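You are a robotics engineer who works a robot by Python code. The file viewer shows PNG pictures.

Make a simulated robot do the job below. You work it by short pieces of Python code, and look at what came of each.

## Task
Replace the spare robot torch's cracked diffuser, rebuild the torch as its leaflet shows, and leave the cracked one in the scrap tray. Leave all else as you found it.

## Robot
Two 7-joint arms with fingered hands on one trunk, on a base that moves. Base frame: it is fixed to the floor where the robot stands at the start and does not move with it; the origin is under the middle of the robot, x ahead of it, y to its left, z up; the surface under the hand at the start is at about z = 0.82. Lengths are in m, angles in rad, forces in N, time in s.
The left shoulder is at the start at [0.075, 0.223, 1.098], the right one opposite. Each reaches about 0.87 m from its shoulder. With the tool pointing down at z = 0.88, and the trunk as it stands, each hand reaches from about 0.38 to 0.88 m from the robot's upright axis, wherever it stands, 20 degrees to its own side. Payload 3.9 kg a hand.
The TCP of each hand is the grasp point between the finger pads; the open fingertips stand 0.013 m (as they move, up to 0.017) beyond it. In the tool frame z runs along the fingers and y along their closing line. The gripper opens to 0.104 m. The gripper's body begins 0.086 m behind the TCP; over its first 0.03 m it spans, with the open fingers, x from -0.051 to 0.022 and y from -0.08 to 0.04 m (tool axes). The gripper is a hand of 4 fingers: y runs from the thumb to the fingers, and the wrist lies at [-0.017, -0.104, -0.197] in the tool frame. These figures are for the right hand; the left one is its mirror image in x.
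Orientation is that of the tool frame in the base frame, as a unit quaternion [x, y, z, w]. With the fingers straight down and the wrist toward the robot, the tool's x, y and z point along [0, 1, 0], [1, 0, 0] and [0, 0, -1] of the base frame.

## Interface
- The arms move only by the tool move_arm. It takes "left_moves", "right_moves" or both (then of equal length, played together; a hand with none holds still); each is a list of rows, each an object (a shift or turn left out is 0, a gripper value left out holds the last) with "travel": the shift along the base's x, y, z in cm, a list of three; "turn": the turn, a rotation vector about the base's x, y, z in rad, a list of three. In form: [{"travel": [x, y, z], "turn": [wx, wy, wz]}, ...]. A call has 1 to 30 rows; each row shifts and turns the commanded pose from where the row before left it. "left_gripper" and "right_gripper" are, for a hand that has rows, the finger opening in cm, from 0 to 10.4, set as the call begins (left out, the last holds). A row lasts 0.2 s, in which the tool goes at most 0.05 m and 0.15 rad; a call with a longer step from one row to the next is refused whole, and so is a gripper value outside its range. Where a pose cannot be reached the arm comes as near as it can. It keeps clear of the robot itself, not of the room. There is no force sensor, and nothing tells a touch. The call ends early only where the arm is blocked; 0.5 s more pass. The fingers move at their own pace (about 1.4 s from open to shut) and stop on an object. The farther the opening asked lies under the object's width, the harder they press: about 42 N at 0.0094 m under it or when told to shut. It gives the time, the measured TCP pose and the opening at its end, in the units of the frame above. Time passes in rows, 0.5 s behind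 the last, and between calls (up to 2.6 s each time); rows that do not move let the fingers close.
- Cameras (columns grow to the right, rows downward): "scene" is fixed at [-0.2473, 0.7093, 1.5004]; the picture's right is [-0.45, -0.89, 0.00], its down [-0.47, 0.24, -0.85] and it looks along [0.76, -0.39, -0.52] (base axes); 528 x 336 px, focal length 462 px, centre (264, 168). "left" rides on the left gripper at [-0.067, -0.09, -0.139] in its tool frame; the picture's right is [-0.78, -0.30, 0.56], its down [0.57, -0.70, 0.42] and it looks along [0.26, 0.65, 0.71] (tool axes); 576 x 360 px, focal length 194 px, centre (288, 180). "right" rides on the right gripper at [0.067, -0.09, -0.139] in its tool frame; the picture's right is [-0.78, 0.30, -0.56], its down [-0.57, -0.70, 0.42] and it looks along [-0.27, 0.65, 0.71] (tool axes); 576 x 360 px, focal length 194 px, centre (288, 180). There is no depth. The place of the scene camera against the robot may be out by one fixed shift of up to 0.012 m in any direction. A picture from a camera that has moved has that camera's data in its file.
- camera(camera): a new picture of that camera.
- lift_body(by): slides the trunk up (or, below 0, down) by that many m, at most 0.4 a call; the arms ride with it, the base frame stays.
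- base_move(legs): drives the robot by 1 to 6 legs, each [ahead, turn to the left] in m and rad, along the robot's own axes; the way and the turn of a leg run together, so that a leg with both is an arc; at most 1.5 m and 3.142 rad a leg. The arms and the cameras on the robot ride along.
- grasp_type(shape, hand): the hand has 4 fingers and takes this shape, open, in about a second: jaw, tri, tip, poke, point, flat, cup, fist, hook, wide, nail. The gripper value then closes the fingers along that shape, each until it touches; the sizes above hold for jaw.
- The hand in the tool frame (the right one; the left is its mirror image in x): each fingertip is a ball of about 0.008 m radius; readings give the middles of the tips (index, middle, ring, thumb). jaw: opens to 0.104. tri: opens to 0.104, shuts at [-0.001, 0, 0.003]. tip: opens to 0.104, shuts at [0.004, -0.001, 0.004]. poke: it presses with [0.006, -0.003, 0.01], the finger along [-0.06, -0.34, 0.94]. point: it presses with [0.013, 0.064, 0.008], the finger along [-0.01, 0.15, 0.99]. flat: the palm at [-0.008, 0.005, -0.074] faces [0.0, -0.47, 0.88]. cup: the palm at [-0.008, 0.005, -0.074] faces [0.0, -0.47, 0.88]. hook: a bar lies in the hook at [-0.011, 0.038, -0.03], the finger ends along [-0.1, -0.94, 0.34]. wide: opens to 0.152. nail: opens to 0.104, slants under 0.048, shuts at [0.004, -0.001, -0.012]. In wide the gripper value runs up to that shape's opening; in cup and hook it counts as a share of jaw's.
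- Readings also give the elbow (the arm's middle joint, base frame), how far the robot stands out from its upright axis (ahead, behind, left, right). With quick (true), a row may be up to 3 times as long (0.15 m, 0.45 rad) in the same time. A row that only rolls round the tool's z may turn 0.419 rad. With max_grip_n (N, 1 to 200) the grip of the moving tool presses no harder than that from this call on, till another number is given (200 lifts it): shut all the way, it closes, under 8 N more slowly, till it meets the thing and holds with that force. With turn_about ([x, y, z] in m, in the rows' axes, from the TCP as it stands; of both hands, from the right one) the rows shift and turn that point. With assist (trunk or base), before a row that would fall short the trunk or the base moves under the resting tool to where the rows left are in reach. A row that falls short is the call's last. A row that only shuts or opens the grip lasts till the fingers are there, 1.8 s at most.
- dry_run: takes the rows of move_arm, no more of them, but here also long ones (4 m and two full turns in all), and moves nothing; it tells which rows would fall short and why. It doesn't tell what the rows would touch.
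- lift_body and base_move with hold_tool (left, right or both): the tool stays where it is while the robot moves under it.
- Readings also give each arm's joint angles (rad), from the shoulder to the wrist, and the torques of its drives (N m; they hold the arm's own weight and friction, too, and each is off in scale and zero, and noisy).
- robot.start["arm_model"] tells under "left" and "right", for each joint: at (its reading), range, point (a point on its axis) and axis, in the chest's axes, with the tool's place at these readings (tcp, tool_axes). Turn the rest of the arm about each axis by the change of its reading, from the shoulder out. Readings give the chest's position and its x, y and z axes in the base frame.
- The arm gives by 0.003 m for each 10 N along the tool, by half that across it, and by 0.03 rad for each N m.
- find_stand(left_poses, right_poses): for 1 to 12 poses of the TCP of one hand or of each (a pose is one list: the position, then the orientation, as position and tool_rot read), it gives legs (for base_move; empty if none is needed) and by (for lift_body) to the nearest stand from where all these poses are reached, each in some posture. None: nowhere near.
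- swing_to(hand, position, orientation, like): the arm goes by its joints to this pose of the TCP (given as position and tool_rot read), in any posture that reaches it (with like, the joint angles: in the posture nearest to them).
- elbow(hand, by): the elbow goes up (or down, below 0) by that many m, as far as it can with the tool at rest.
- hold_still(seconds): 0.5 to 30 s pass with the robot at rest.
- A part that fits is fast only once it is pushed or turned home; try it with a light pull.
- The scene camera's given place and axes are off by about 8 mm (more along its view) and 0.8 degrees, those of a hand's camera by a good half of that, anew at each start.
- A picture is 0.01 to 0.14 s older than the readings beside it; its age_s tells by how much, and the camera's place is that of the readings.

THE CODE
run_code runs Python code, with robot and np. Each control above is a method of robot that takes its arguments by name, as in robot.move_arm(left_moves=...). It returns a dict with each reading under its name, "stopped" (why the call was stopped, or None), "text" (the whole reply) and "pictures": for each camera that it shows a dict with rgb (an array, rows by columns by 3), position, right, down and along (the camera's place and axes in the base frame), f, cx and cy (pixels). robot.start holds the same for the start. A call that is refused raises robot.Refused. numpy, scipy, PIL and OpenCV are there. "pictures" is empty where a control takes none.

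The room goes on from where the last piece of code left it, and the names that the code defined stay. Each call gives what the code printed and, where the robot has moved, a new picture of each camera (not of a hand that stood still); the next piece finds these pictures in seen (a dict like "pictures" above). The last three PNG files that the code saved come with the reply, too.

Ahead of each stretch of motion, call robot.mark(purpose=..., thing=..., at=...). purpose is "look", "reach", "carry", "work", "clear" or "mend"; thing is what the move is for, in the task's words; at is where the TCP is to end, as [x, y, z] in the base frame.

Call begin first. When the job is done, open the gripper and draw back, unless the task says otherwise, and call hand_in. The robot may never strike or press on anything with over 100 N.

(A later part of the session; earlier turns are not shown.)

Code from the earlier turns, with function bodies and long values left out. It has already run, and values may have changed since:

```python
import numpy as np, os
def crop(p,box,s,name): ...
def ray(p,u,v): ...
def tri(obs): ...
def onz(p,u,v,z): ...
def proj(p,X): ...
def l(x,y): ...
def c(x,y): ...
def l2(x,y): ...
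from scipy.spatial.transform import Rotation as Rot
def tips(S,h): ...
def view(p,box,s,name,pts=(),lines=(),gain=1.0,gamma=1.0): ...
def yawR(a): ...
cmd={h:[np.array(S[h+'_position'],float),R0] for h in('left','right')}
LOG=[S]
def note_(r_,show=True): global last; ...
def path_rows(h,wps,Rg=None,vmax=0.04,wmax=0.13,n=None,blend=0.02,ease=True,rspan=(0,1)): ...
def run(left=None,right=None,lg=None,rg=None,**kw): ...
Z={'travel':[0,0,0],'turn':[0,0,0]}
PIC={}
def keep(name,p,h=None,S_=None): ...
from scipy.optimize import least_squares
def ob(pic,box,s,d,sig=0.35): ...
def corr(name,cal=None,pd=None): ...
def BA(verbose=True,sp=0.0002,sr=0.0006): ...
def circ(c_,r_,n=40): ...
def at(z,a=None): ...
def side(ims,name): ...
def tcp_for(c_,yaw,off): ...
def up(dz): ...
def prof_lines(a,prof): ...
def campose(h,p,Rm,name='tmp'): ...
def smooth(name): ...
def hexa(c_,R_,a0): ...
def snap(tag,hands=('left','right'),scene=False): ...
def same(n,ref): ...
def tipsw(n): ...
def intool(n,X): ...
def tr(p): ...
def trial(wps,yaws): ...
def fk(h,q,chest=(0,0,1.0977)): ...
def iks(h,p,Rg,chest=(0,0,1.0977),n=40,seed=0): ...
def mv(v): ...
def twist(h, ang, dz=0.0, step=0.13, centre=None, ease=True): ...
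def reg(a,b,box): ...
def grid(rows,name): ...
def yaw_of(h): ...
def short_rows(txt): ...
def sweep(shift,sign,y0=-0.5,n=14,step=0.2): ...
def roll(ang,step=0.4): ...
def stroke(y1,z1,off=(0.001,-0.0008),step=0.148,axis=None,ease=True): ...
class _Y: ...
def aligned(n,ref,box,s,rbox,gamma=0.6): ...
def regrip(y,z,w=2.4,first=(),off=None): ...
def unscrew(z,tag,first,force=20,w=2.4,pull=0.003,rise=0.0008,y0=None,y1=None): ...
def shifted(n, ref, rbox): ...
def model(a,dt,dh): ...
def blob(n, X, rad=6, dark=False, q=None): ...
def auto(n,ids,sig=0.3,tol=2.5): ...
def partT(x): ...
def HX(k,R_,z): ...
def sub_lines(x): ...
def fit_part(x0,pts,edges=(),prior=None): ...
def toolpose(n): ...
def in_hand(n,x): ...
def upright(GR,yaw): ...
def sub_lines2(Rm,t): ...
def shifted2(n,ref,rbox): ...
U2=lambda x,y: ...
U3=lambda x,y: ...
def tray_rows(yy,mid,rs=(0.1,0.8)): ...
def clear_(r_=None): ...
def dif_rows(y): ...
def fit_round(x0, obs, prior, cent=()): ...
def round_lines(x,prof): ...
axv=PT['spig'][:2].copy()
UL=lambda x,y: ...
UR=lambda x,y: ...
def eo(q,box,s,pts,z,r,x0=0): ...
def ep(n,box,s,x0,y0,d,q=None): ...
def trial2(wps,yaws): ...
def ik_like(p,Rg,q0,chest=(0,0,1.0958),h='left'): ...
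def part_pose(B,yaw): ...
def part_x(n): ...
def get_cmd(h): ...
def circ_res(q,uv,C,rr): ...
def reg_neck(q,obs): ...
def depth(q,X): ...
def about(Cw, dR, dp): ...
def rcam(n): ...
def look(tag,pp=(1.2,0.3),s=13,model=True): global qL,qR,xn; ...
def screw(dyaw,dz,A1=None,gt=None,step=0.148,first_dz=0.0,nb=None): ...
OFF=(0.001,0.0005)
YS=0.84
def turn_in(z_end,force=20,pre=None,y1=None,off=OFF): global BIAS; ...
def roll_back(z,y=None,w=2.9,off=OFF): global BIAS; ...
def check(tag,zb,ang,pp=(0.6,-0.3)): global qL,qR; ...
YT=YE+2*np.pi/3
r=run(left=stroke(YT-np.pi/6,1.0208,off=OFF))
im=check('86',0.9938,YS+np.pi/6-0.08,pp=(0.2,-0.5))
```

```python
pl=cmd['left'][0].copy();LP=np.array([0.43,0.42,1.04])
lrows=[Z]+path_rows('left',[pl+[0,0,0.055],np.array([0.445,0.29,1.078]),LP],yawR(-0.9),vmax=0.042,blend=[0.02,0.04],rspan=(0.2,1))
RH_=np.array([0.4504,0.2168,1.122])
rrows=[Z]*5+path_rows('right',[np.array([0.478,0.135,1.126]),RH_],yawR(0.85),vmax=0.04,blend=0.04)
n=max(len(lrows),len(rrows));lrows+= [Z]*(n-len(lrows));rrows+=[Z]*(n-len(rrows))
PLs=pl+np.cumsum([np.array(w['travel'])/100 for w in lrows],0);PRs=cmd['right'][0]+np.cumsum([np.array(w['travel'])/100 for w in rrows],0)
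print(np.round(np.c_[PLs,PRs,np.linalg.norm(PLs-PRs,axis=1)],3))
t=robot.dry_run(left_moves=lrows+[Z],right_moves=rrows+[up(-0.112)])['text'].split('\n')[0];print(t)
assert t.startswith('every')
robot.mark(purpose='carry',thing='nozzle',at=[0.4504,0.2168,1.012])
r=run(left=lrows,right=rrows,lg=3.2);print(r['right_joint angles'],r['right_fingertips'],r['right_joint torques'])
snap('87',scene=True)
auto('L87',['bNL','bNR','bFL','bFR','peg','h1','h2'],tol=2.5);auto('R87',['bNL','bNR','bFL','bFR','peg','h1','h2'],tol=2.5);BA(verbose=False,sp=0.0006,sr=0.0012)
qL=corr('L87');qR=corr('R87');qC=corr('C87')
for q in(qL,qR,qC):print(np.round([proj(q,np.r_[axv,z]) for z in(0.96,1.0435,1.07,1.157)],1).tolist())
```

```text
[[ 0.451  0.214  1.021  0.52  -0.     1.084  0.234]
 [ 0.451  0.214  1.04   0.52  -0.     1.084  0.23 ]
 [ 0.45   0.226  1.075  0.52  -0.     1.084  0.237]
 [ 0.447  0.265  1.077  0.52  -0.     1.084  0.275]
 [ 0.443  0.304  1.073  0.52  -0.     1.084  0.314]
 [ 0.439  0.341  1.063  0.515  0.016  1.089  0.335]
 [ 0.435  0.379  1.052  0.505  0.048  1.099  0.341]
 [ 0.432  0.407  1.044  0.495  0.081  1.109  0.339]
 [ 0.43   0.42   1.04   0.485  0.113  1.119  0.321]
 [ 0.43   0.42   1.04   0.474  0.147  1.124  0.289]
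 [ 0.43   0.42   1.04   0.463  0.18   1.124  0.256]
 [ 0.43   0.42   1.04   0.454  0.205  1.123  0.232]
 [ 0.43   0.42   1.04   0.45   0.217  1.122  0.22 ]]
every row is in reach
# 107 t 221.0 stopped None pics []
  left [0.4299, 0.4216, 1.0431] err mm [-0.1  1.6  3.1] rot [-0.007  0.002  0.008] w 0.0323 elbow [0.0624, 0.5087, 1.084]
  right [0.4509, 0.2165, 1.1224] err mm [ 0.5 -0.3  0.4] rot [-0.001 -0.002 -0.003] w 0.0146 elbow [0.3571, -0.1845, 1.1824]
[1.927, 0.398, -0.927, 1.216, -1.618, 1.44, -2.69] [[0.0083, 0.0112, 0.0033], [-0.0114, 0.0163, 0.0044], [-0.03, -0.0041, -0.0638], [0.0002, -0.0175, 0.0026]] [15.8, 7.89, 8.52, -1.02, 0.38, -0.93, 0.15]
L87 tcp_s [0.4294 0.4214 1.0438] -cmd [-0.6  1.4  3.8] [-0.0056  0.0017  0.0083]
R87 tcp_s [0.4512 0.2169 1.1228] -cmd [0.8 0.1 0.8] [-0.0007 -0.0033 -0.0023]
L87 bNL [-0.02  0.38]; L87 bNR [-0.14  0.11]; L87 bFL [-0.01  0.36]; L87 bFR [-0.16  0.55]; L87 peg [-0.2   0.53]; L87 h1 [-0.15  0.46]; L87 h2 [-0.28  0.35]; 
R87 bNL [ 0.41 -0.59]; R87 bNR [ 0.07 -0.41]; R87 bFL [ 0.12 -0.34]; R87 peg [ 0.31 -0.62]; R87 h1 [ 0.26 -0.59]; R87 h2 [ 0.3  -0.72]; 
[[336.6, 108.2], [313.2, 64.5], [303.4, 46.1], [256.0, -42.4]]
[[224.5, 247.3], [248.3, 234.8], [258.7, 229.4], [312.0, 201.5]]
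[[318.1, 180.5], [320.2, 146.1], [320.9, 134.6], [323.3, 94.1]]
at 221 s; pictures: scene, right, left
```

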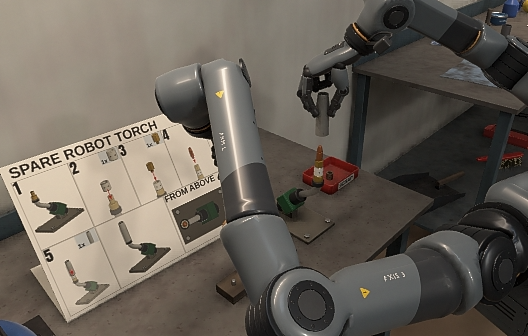

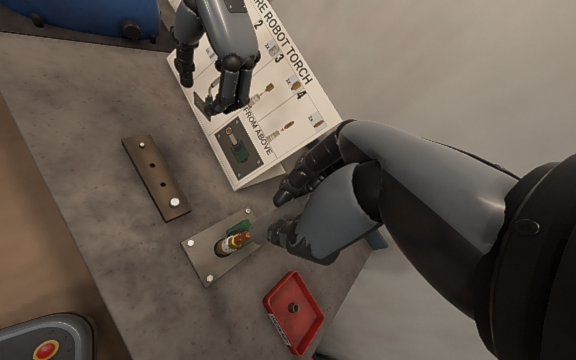

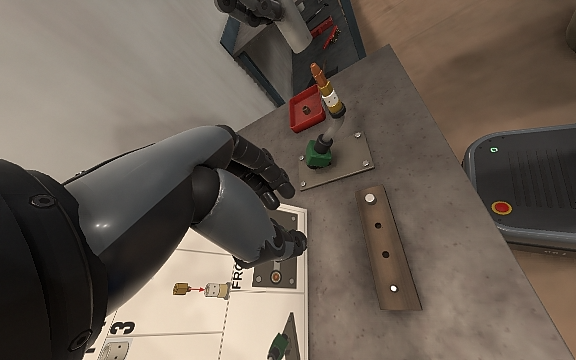

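```python
def sil(q,C0,C1,r0,r1):
    # the two silhouette lines of a cone between centres C0 and C1
    C0=np.array(C0);C1=np.array(C1);a=(C1-C0)/np.linalg.norm(C1-C0);v=C0-q['position'];n_=np.cross(a,v);n_/=np.linalg.norm(n_)
    return [[C0+s*n_*r0,C1+s*n_*r1] for s in(1,-1)]
xz=np.r_[axv,1.0705,0,0]
def noz_lines(q,x):
    Rm=Rot.from_rotvec([x[3],x[4],0])
    return round_lines(x,[(0,0.013),(0.087,0.0105)])+sil(q,x[:3],x[:3]+Rm.apply([0,0,0.07]),0.013,0.013)
stack=sub_lines(np.r_[axv,0.9938,0,0,YS+np.pi/6-0.08])[:4]+[circ(np.r_[axv,0.975],0.0093),circ(np.r_[axv,0.9605],0.0102)]
bLn=(265,0,360,125);bRn=(205,180,325,270);bCn=(300,82,345,192)
side([view(qL,bLn,9,None,gamma=0.7),view(qC,bCn,10,None,gamma=0.7)],'a.png')
view(qR,bRn,12,'b.png',gamma=0.6)
side([view(qL,bLn,6,None,lines=noz_lines(qL,xz)+stack,gamma=0.7),view(qC,bCn,7,None,lines=noz_lines(qC,xz)+stack,gamma=0.7),view(qR,bRn,8,None,lines=noz_lines(qR,xz)+stack,gamma=0.6)],'c.png')
```

```text
at 221 s; pictures: a.png, b.png, c.png
```

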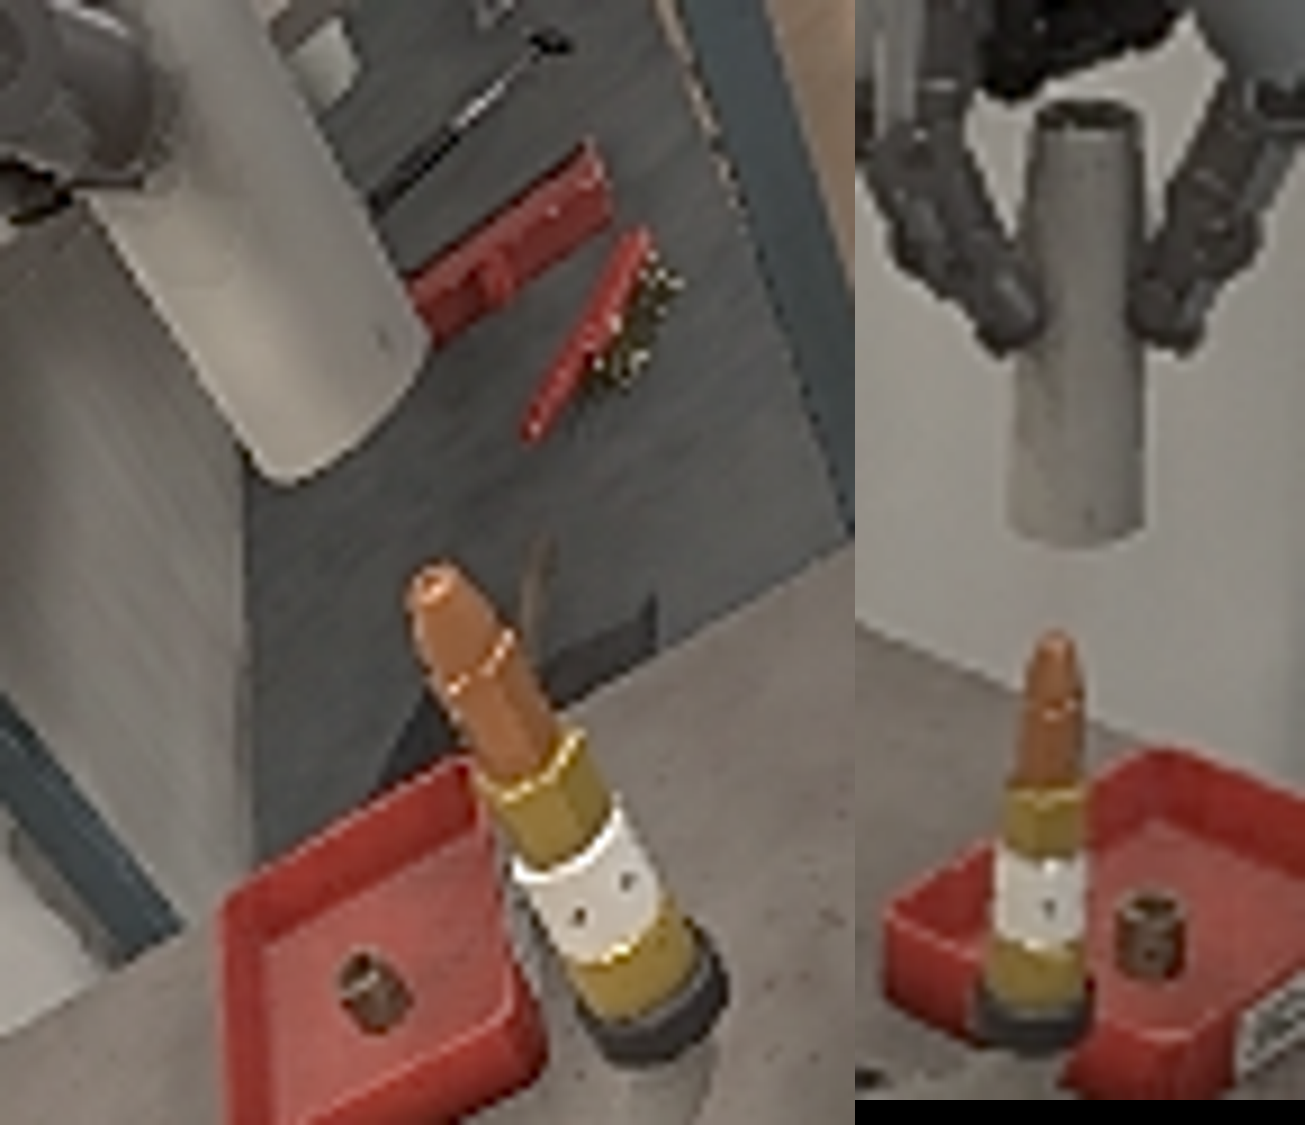

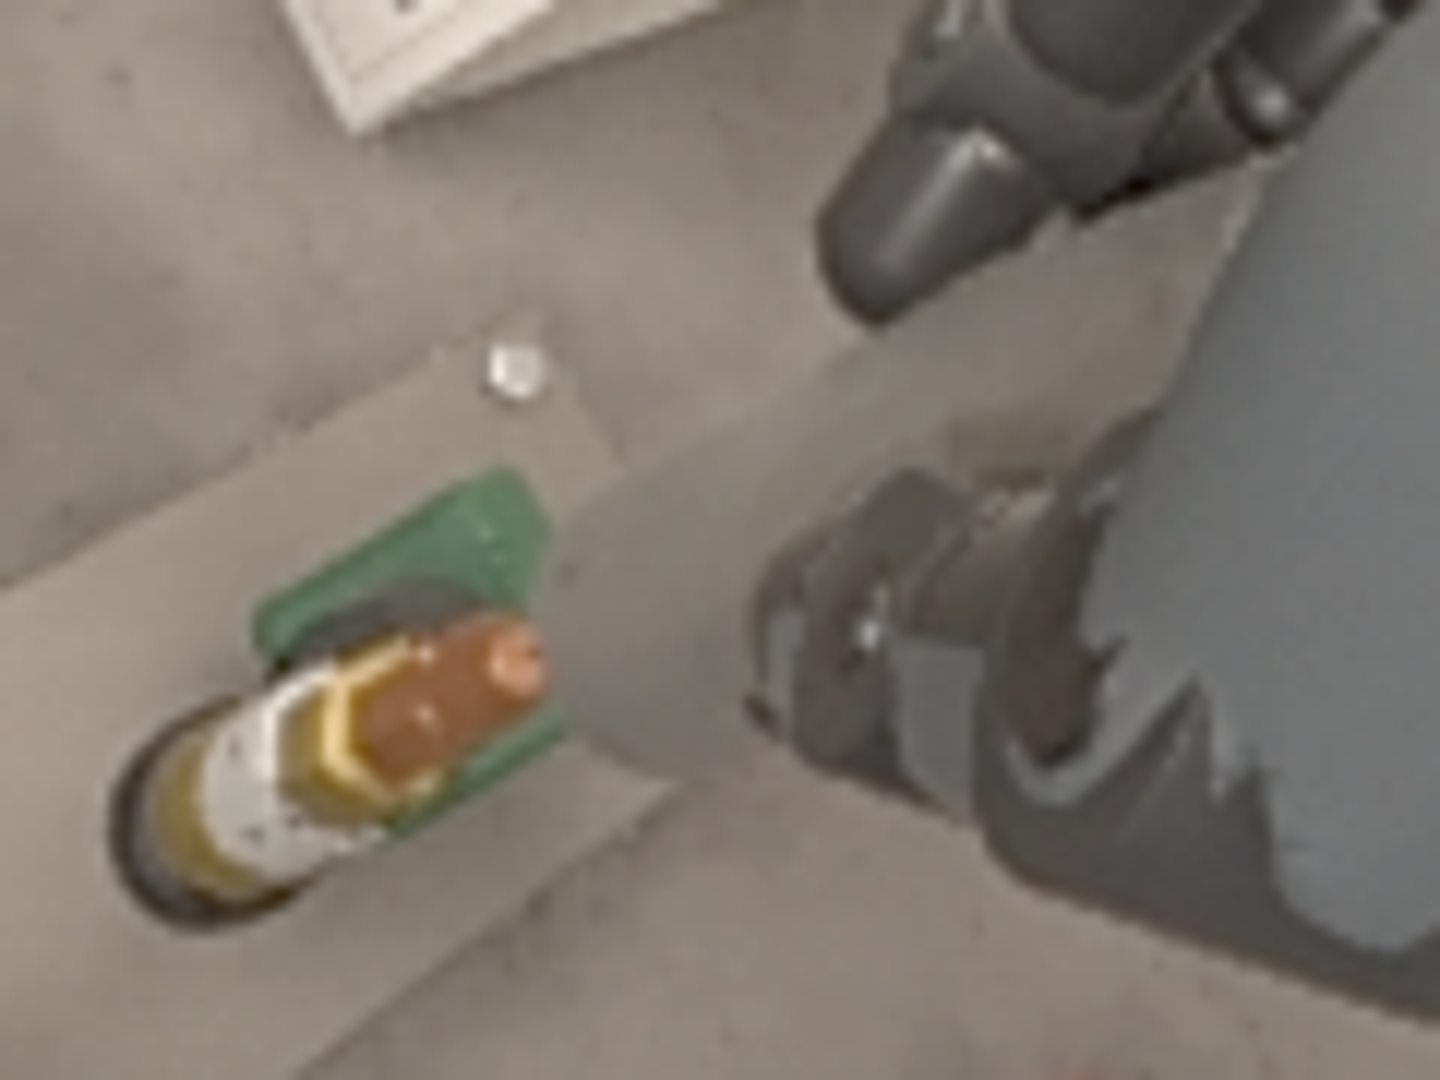

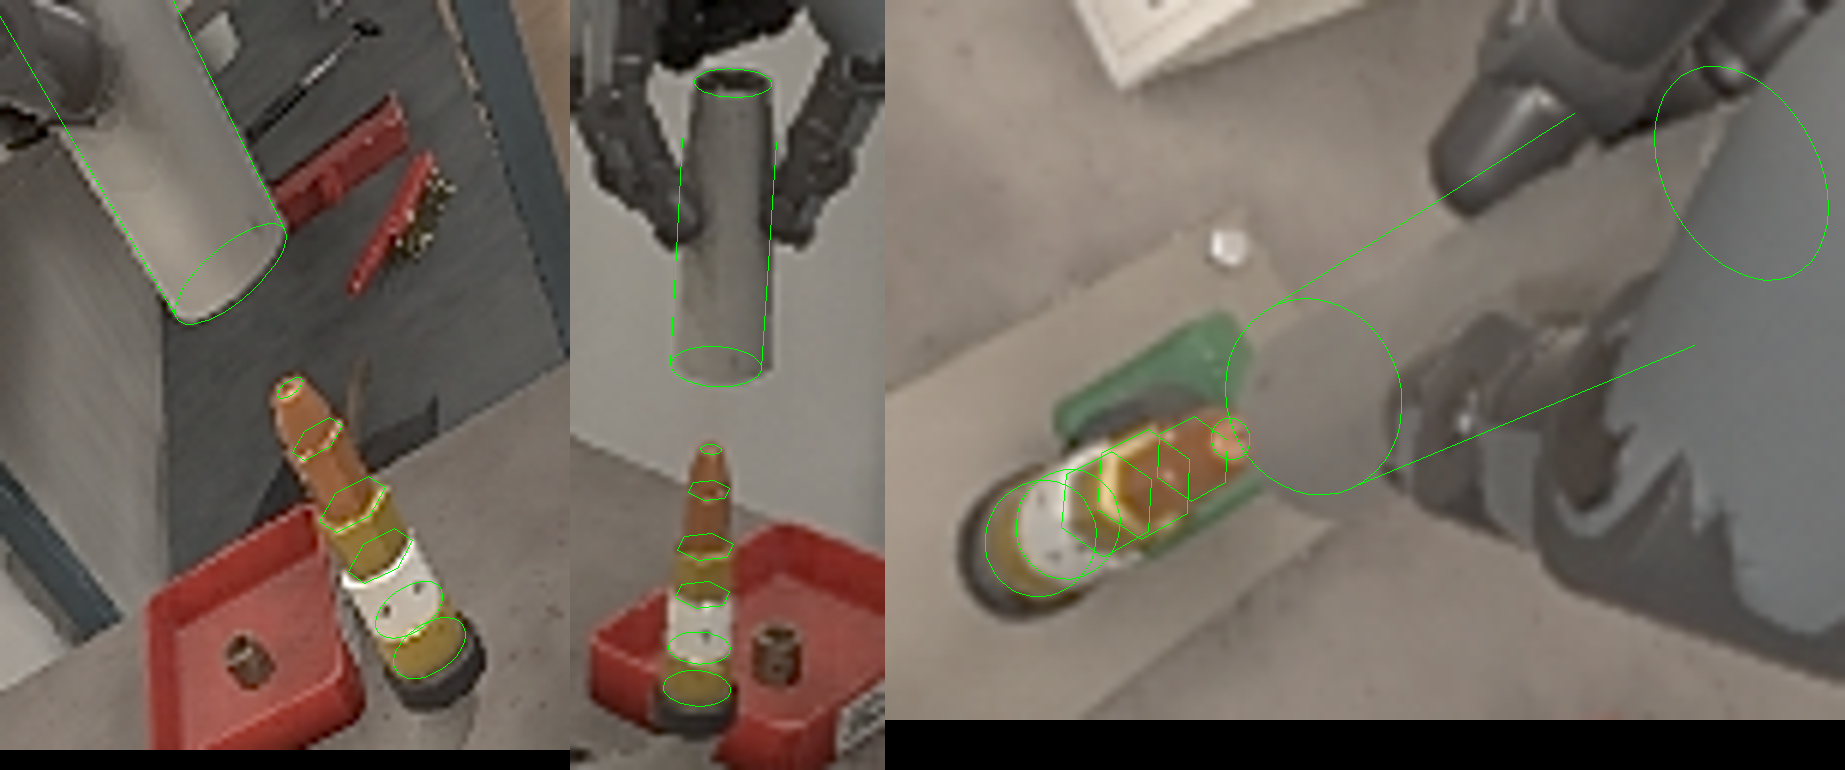

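```python
def px(box,s,pts,x0=0): return [np.array([box[0]+(x-x0)/s,box[1]+y/s]) for x,y in pts]
def fit_noz(x0,sils,circs,cents=(),prior=(0.004,0.004,0.003,0.08,0.08,0.0006)):
    A=np.linspace(0,2*np.pi,361)
    def res(x):
        Rm=Rot.from_rotvec([x[3],x[4],0]);a=Rm.apply([0,0,1]);r_=[]
        for q,uv in sils:
            d=q['along']+q['right']*(uv[0]-q['cx'])/q['f']+q['down']*(uv[1]-q['cy'])/q['f'];n_=np.cross(d,a);n_/=np.linalg.norm(n_)
            dist=abs(n_@(x[:3]-q['position']));dep=(x[:3]-q['position'])@q['along']
            r_.append((dist-x[5])*q['f']/dep/0.35)
        for q,uv in circs:
            Pw=Rm.apply(np.c_[x[5]*np.cos(A),x[5]*np.sin(A),0*A])+x[:3]
            D=Pw-q['position'];U_=np.c_[q['cx']+q['f']*(D@q['right'])/(D@q['along']),q['cy']+q['f']*(D@q['down'])/(D@q['along'])]
            i=np.argmin(np.linalg.norm(U_[:-1]-uv,axis=1));t_=U_[i+1]-U_[i-1 if i else -2];n_=np.array([-t_[1],t_[0]])/np.linalg.norm(t_)
            if n_@(U_[i]-U_.mean(0))<0:n_=-n_
            r_.append(n_@(uv-U_[i])/0.35)
        for q,uv,z in cents: r_+=list((proj(q,Rm.apply([0,0,z])+x[:3])-uv)/np.array([0.3,0.8]))
        return np.r_[r_,(x-x0)/np.array(prior)]
    s_=least_squares(res,x0,x_scale=[1e-3]*3+[0.02]*2+[1e-3]);print(np.round(res(s_.x),1),'sd',np.sqrt(np.diag(np.linalg.inv(s_.jac.T@s_.jac))));return s_.x
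def pps(q,d): q=dict(q);q['cx']+=d[0];q['cy']+=d[1];return q
# register each camera on the contact tip's bore
tipX=np.r_[axv,1.0433]
dL=px(bLn,9,[(433,580)])[0]-proj(qL,tipX);dC=px(bCn,10,[(1056,642)],855)[0]-proj(qC,tipX);dR=px(bRn,12,[(525,660)])[0]-proj(qR,tipX);print(dL,dC,dR)
qL_,qC_,qR_=pps(qL,dL*0.7),pps(qC,dC*0.7),pps(qR,dR*0.7)
sils=[(qL_,u) for u in px(bLn,9,[(92,207),(165,325),(245,450),(265,15),(330,150),(400,290)])]+[(qC_,u) for u in px(bCn,10,[(1013,380),(1008,510),(1147,380),(1146,510)],855)]+[(qR_,u) for u in px(bRn,12,[(620,478),(740,410),(870,335),(1040,228)])]
circs=[(qL_,u) for u in px(bLn,9,[(285,484),(340,462),(400,400),(428,345)])]+[(qC_,u) for u in px(bCn,10,[(1075,548),(1030,540),(1125,538)],855)]+[(qR_,u) for u in px(bRn,12,[(555,535),(540,600),(548,690),(575,738),(660,778)])]
cents=[(qC_,px(bCn,10,[(1084,117)],855)[0],0.087)]
xn=fit_noz(np.r_[axv,1.0705,0,0,0.0133],sils,circs,cents);print(xn,xn[:3]-tipX)
print('in tool',intool('R87',xn[:3]))
side([view(qL_,bLn,6,None,lines=noz_lines(qL_,xn)+stack[:1],gamma=0.7),view(qC_,bCn,7,None,lines=noz_lines(qC_,xn)+stack[:1],gamma=0.7),view(qR_,bRn,8,None,lines=noz_lines(qR_,xn)+stack[:1],gamma=0.6)],'c.png')
```

```text
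[-0.1985 -0.1992] [-0.0628 -0.0125] [0.5164 0.1401]
[ 0.2  0.5  0.1  1.3  0.1 -0.5 -1.  -0.7  0.4  1.7  0.7 -0.1 -0.7  0.1
  0.2  1.  -0.3  0.2 -0.3 -0.5 -0.3  0.3 -1.3  0.   0.7 -1.4  0.9 -0.5
  0.4 -0.8 -0.3 -0.1  0.4  0.4] sd [0.0002 0.0002 0.0002 0.0056 0.0081 0.0001]
[ 0.4531  0.2126  1.0696 -0.0063  0.0295  0.0135] [ 0.0017 -0.0033  0.0263]
in tool [-0.0041 -0.0016  0.0529]
at 221 s; pictures: c.png
```

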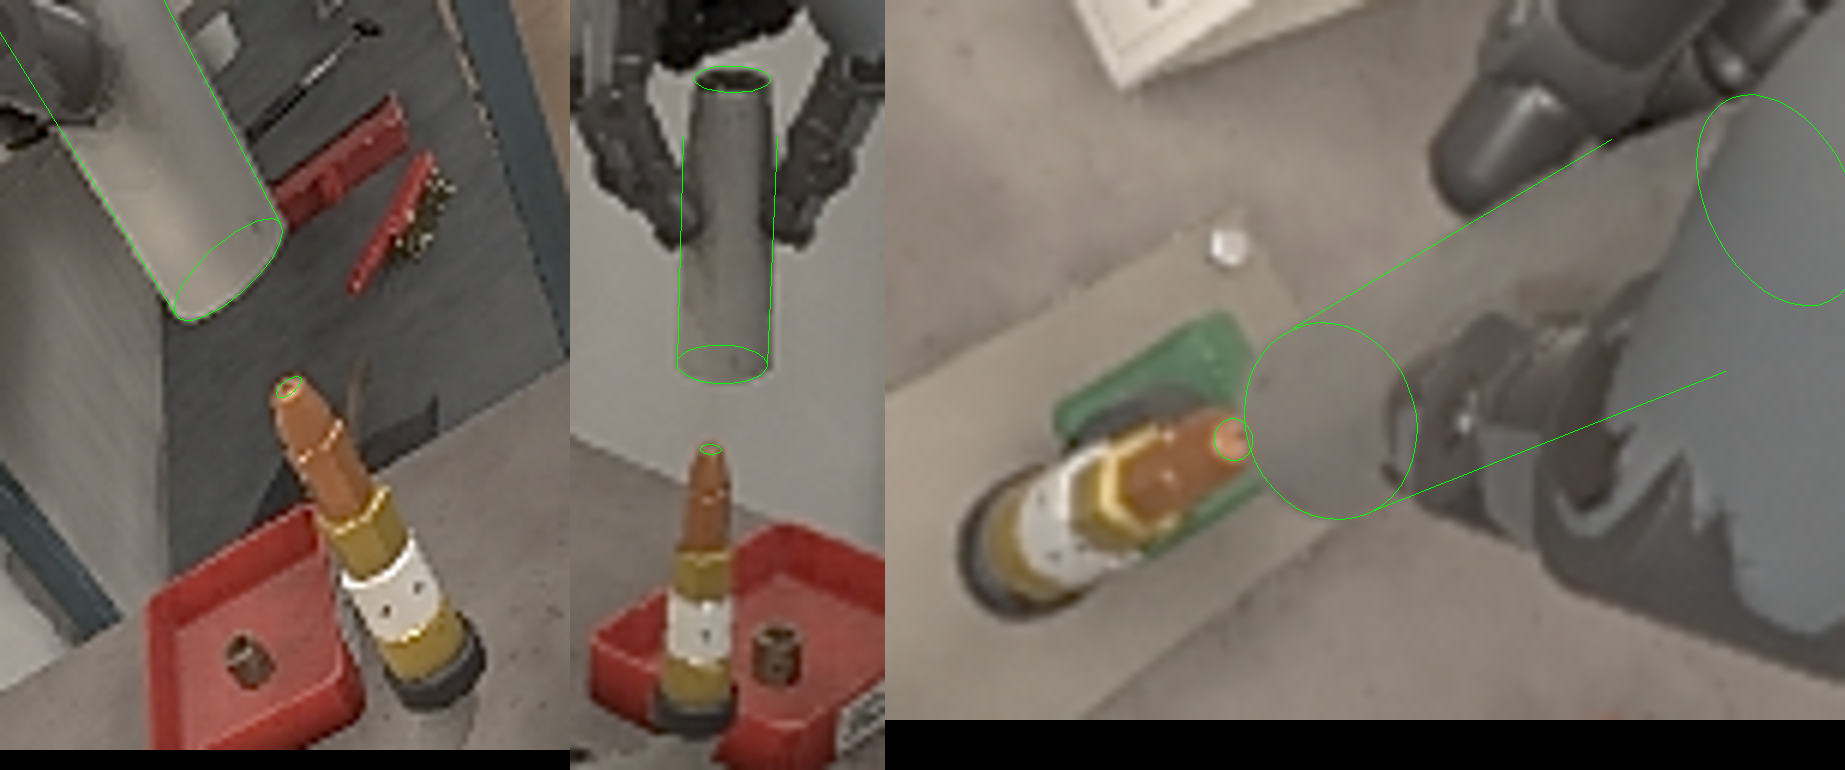

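```python
def r_about(Cw,dR,dp):
    p=cmd['right'][0];Rr=Rot.from_rotvec(dR);return Cw+Rr.apply(p-Cw)+np.array(dp),Rr*cmd['right'][1]
Cw=cmd['right'][0]+np.array([0.0022,-0.004,-0.053])
g,Rg=r_about(Cw,[0.006,-0.026,0],[-0.0017,0.0033,0])
rows=path_rows('right',[g+[0,0,-0.018]],Rg,n=2)+[up(-0.018),up(-0.012),up(-0.006)]
t=robot.dry_run(right_moves=rows+[up(-0.06)])['text'].split('\n')[0];print(t);assert t.startswith('every')
r=run(right=rows);print(r['right_joint angles'],r['right_fingertips'],r['right_joint torques'])
def nlook(tag,zb,bl=(280,20,360,125),br=(215,185,320,275),bc=(300,100,345,192)):
    global qL_,qC_,qR_
    snap(tag,scene=True);auto('R'+tag,['bNL','bNR','peg','h1','h2'],tol=2.5);BA(verbose=False,sp=0.0006,sr=0.0012)
    d,cc=reg('L87','L'+tag,(300,100,380,190));qL_=pps(corr('L87'),dL*0.7+d);qL_['rgb']=PIC['L'+tag]['rgb']
    qC_=pps(corr('C87'),dC*0.7);qC_['rgb']=PIC['C'+tag]['rgb'];qR_=pps(corr('R'+tag),dR*0.7);print('left shift',d)
    xz=np.r_[axv,zb,0,0]
    def ls(q): return round_lines(xz,[(0,0.0135),(0.087,0.0105)])+sil(q,xz[:3],xz[:3]+[0,0,0.07],0.0135,0.0135)+stack[4:]
    side([view(qL_,bl,10,None,gamma=0.7),view(qC_,bc,11,None,gamma=0.7)],'a.png')
    view(qR_,br,12,'b.png',gamma=0.6)
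    side([view(qL_,bl,8,None,lines=ls(qL_),gamma=0.7),view(qC_,bc,9,None,lines=ls(qC_),gamma=0.7),view(qR_,br,8,None,lines=ls(qR_),gamma=0.6)],'c.png')
nlook('88',1.0156)
```

```text
every row is in reach
# 108 t 222.5 stopped None pics []
  left [0.43, 0.4218, 1.043] err mm [0.  1.8 3. ] rot [-0.007  0.002  0.008] w 0.0323 elbow [0.0624, 0.5087, 1.084]
  right [0.4484, 0.2211, 1.0679] err mm [ 1.1  1.3 -0. ] rot [-0.002  0.003 -0.003] w 0.0145 elbow [0.3644, -0.1957, 1.1591]
[1.845, 0.417, -0.984, 1.36, -1.686, 1.356, -2.604] [[0.0083, 0.0112, 0.0033], [-0.0114, 0.0163, 0.0044], [-0.03, -0.0041, -0.0638], [0.0002, -0.0175, 0.0026]] [17.03, 6.38, 8.98, -1.63, 0.48, -0.72, 0.11]
L88 tcp_s [0.4295 0.4217 1.0436] -cmd [-0.5  1.7  3.6] [-0.0058  0.0016  0.0084]
R88 tcp_s [0.4482 0.2211 1.0675] -cmd [ 0.9  1.3 -0.4] [-0.001   0.0028 -0.0026]
R88 bNL [ 0.36 -0.16]; R88 bNR [ 0.21 -0.11]; R88 peg [ 0.26 -0.24]; R88 h1 [ 0.41 -0.21]; R88 h2 [ 0.36 -0.13]; 
left shift [ 0.0229 -0.0125]
at 222 s; pictures: scene, right, a.png, b.png, c.png
```

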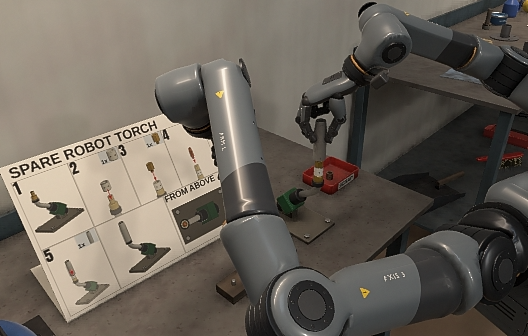

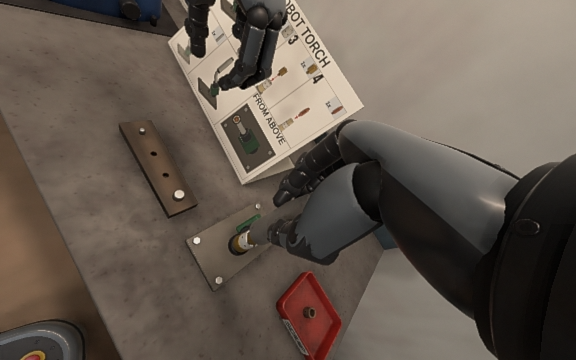

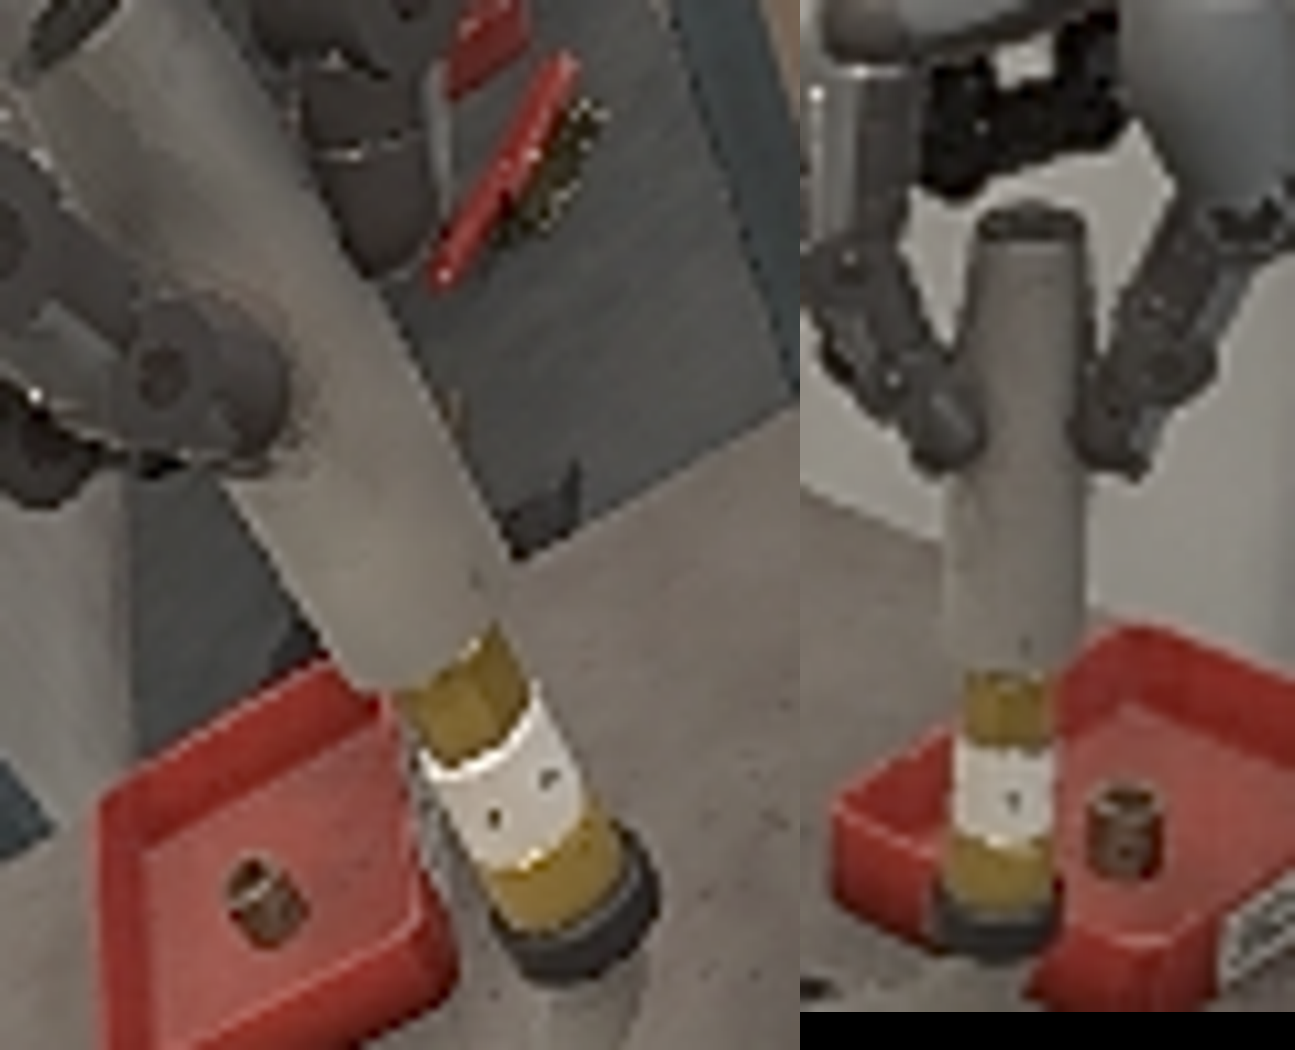

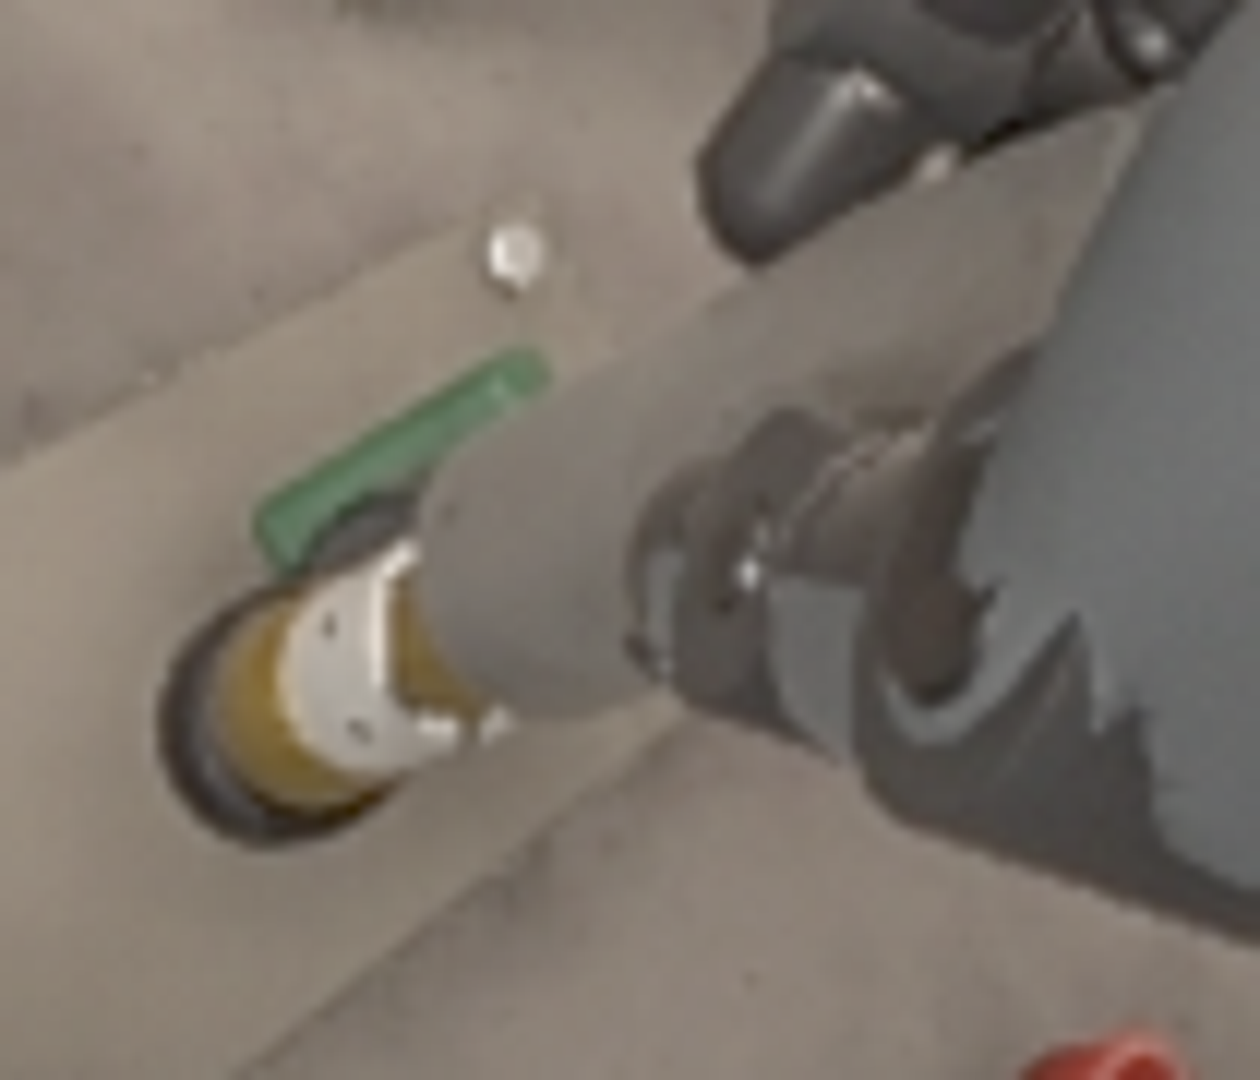

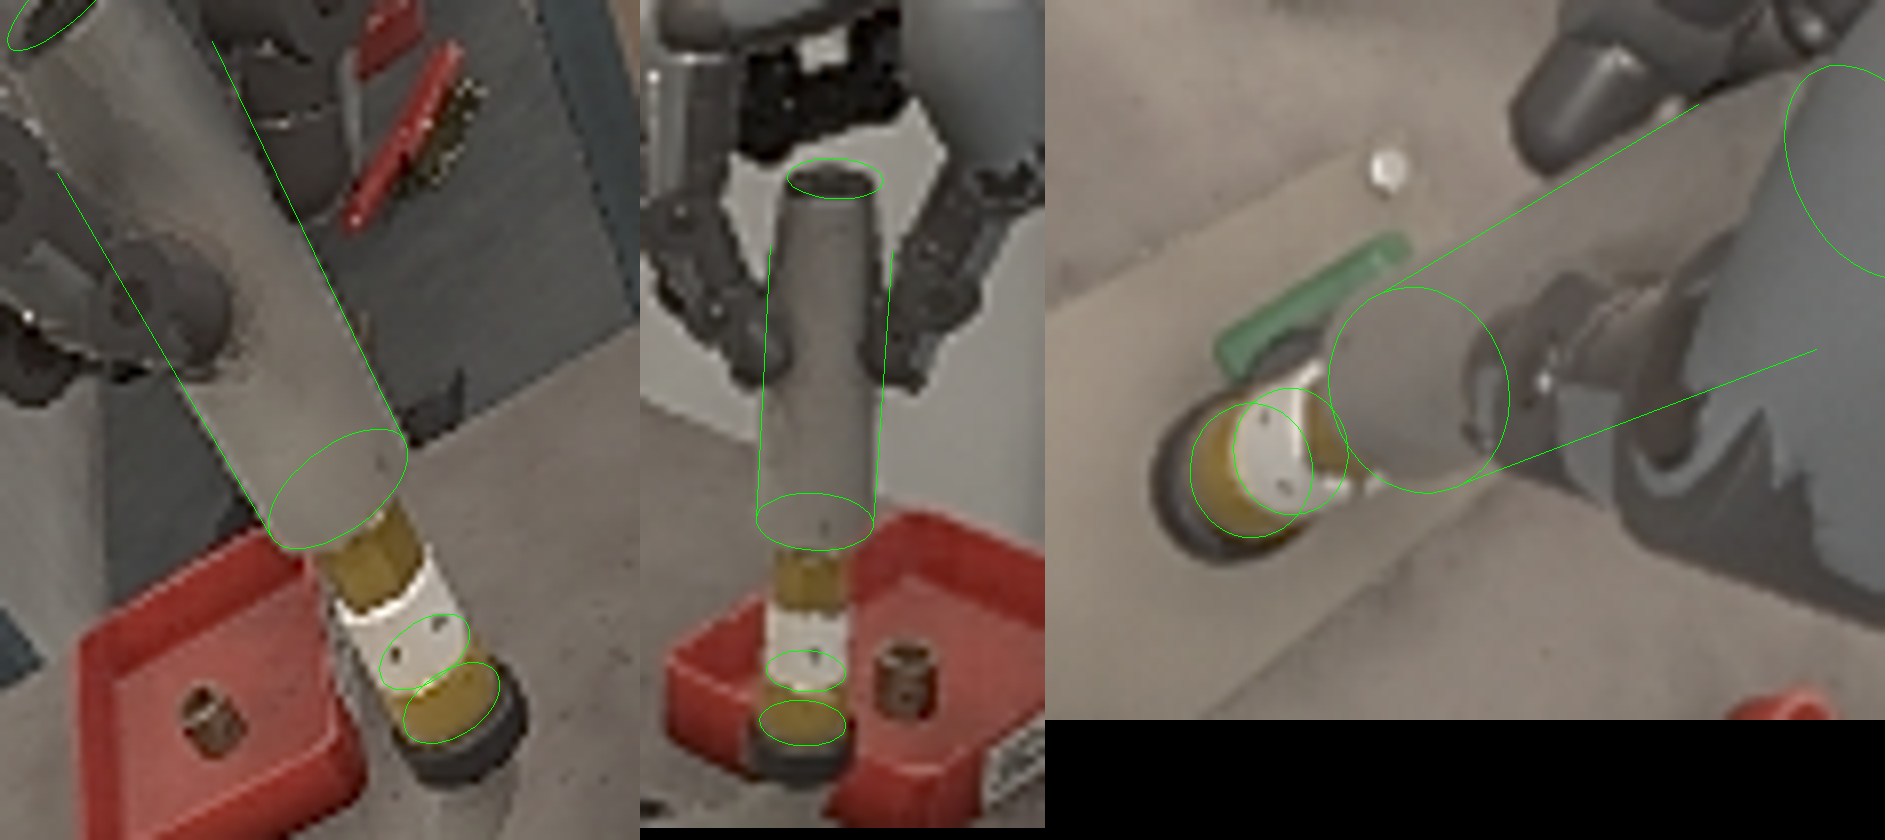

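```python
bl=(280,20,360,125);br=(215,185,320,275);bc=(300,100,345,192)
sils=[(qL_,u) for u in px(bl,10,[(220,487),(280,587),(335,673),(290,130),(375,290),(440,420),(505,540)])]+[(qC_,u) for u in px(bc,11,[(946,500),(942,620),(1090,500),(1086,620)],800)]+[(qR_,u) for u in px(br,12,[(560,380),(680,315),(850,218),(1050,130)])]
circs=[(qL_,u) for u in px(bl,10,[(365,693),(430,678),(490,625)])]+[(qC_,u) for u in px(bc,11,[(1010,673)],800)]+[(qR_,u) for u in px(br,12,[(450,455),(420,520),(422,600),(455,670),(520,715),(580,718)])]
cents=[(qC_,px(bc,11,[(1029,224)],800)[0],0.087)]
xn=fit_noz(np.r_[axv,1.0156,0,0,0.0135],sils,circs,cents,prior=(0.004,0.004,0.003,0.08,0.08,0.0002));print(xn,xn[:3]-np.r_[axv,0.9605])
print('in tool',intool('R88',xn[:3]))
```

```text
[ 0.4  0.9  0.6  0.2  0.7  0.3  1.  -0.9 -1.4  0.1  1.   0.6  0.6  1.5
 -1.7 -0.2  0.8  0.3 -0.4 -0.7 -0.7 -0.5  0.2 -0.1 -0.6  0.8 -1.2 -0.2
  0.5  0.   0.3  0.5  0.6] sd [0.0002 0.0002 0.0003 0.0048 0.0074 0.0001]
[0.4506 0.2177 1.0156 0.0214 0.0361 0.0136] [-0.0008  0.0018  0.0551]
in tool [-0.0034 -0.0017  0.0518]
at 222 s; pictures: none, as the robot has not moved
```

```python
Cw=cmd['right'][0]+np.array([0.003,-0.004,-0.052])
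g,Rg=r_about(Cw,[-0.008,-0.014,0],[0.0004,-0.0012,0])
rows=path_rows('right',[g+[0,0,-0.003]],Rg,n=1)+[up(-0.009),up(-0.008),up(-0.0035),up(-0.002)]
r=run(right=rows);print(r['right_joint angles'],r['right_fingertips'],r['right_joint torques'])
nlook('89',0.9901,bl=(285,35,360,125),bc=(300,112,345,192))
```

```text
# 109 t 224.2 stopped None pics []
  left [0.4302, 0.4218, 1.0429] err mm [0.2 1.8 2.9] rot [-0.007  0.002  0.008] w 0.0323 elbow [0.0624, 0.5087, 1.084]
  right [0.4471, 0.2197, 1.0413] err mm [ 0.1  0.7 -1.1] rot [ 0.002 -0.001 -0.001] w 0.0145 elbow [0.3665, -0.2025, 1.1507]
[1.813, 0.428, -1.016, 1.421, -1.724, 1.326, -2.569] [[0.0083, 0.0112, 0.0033], [-0.0114, 0.0163, 0.0044], [-0.03, -0.0041, -0.0638], [0.0002, -0.0175, 0.0026]] [17.08, 6.72, 9.39, -0.87, 0.62, -0.61, 0.21]
L89 tcp_s [0.4297 0.4217 1.0435] -cmd [-0.3  1.7  3.5] [-0.0058  0.0018  0.0084]
R89 tcp_s [0.447  0.22   1.0415] -cmd [ 0.   1.  -0.9] [ 0.0013 -0.0003 -0.002 ]
R89 bNL [ 0.22 -0.57]; R89 bNR [-0.01 -0.63]; R89 peg [ 0.09 -0.54]; R89 h1 [ 0.21 -0.47]; R89 h2 [ 0.09 -0.41]; 
left shift [ 0.0808 -0.0741]
at 224 s; pictures: scene, right, a.png, b.png, c.png
```

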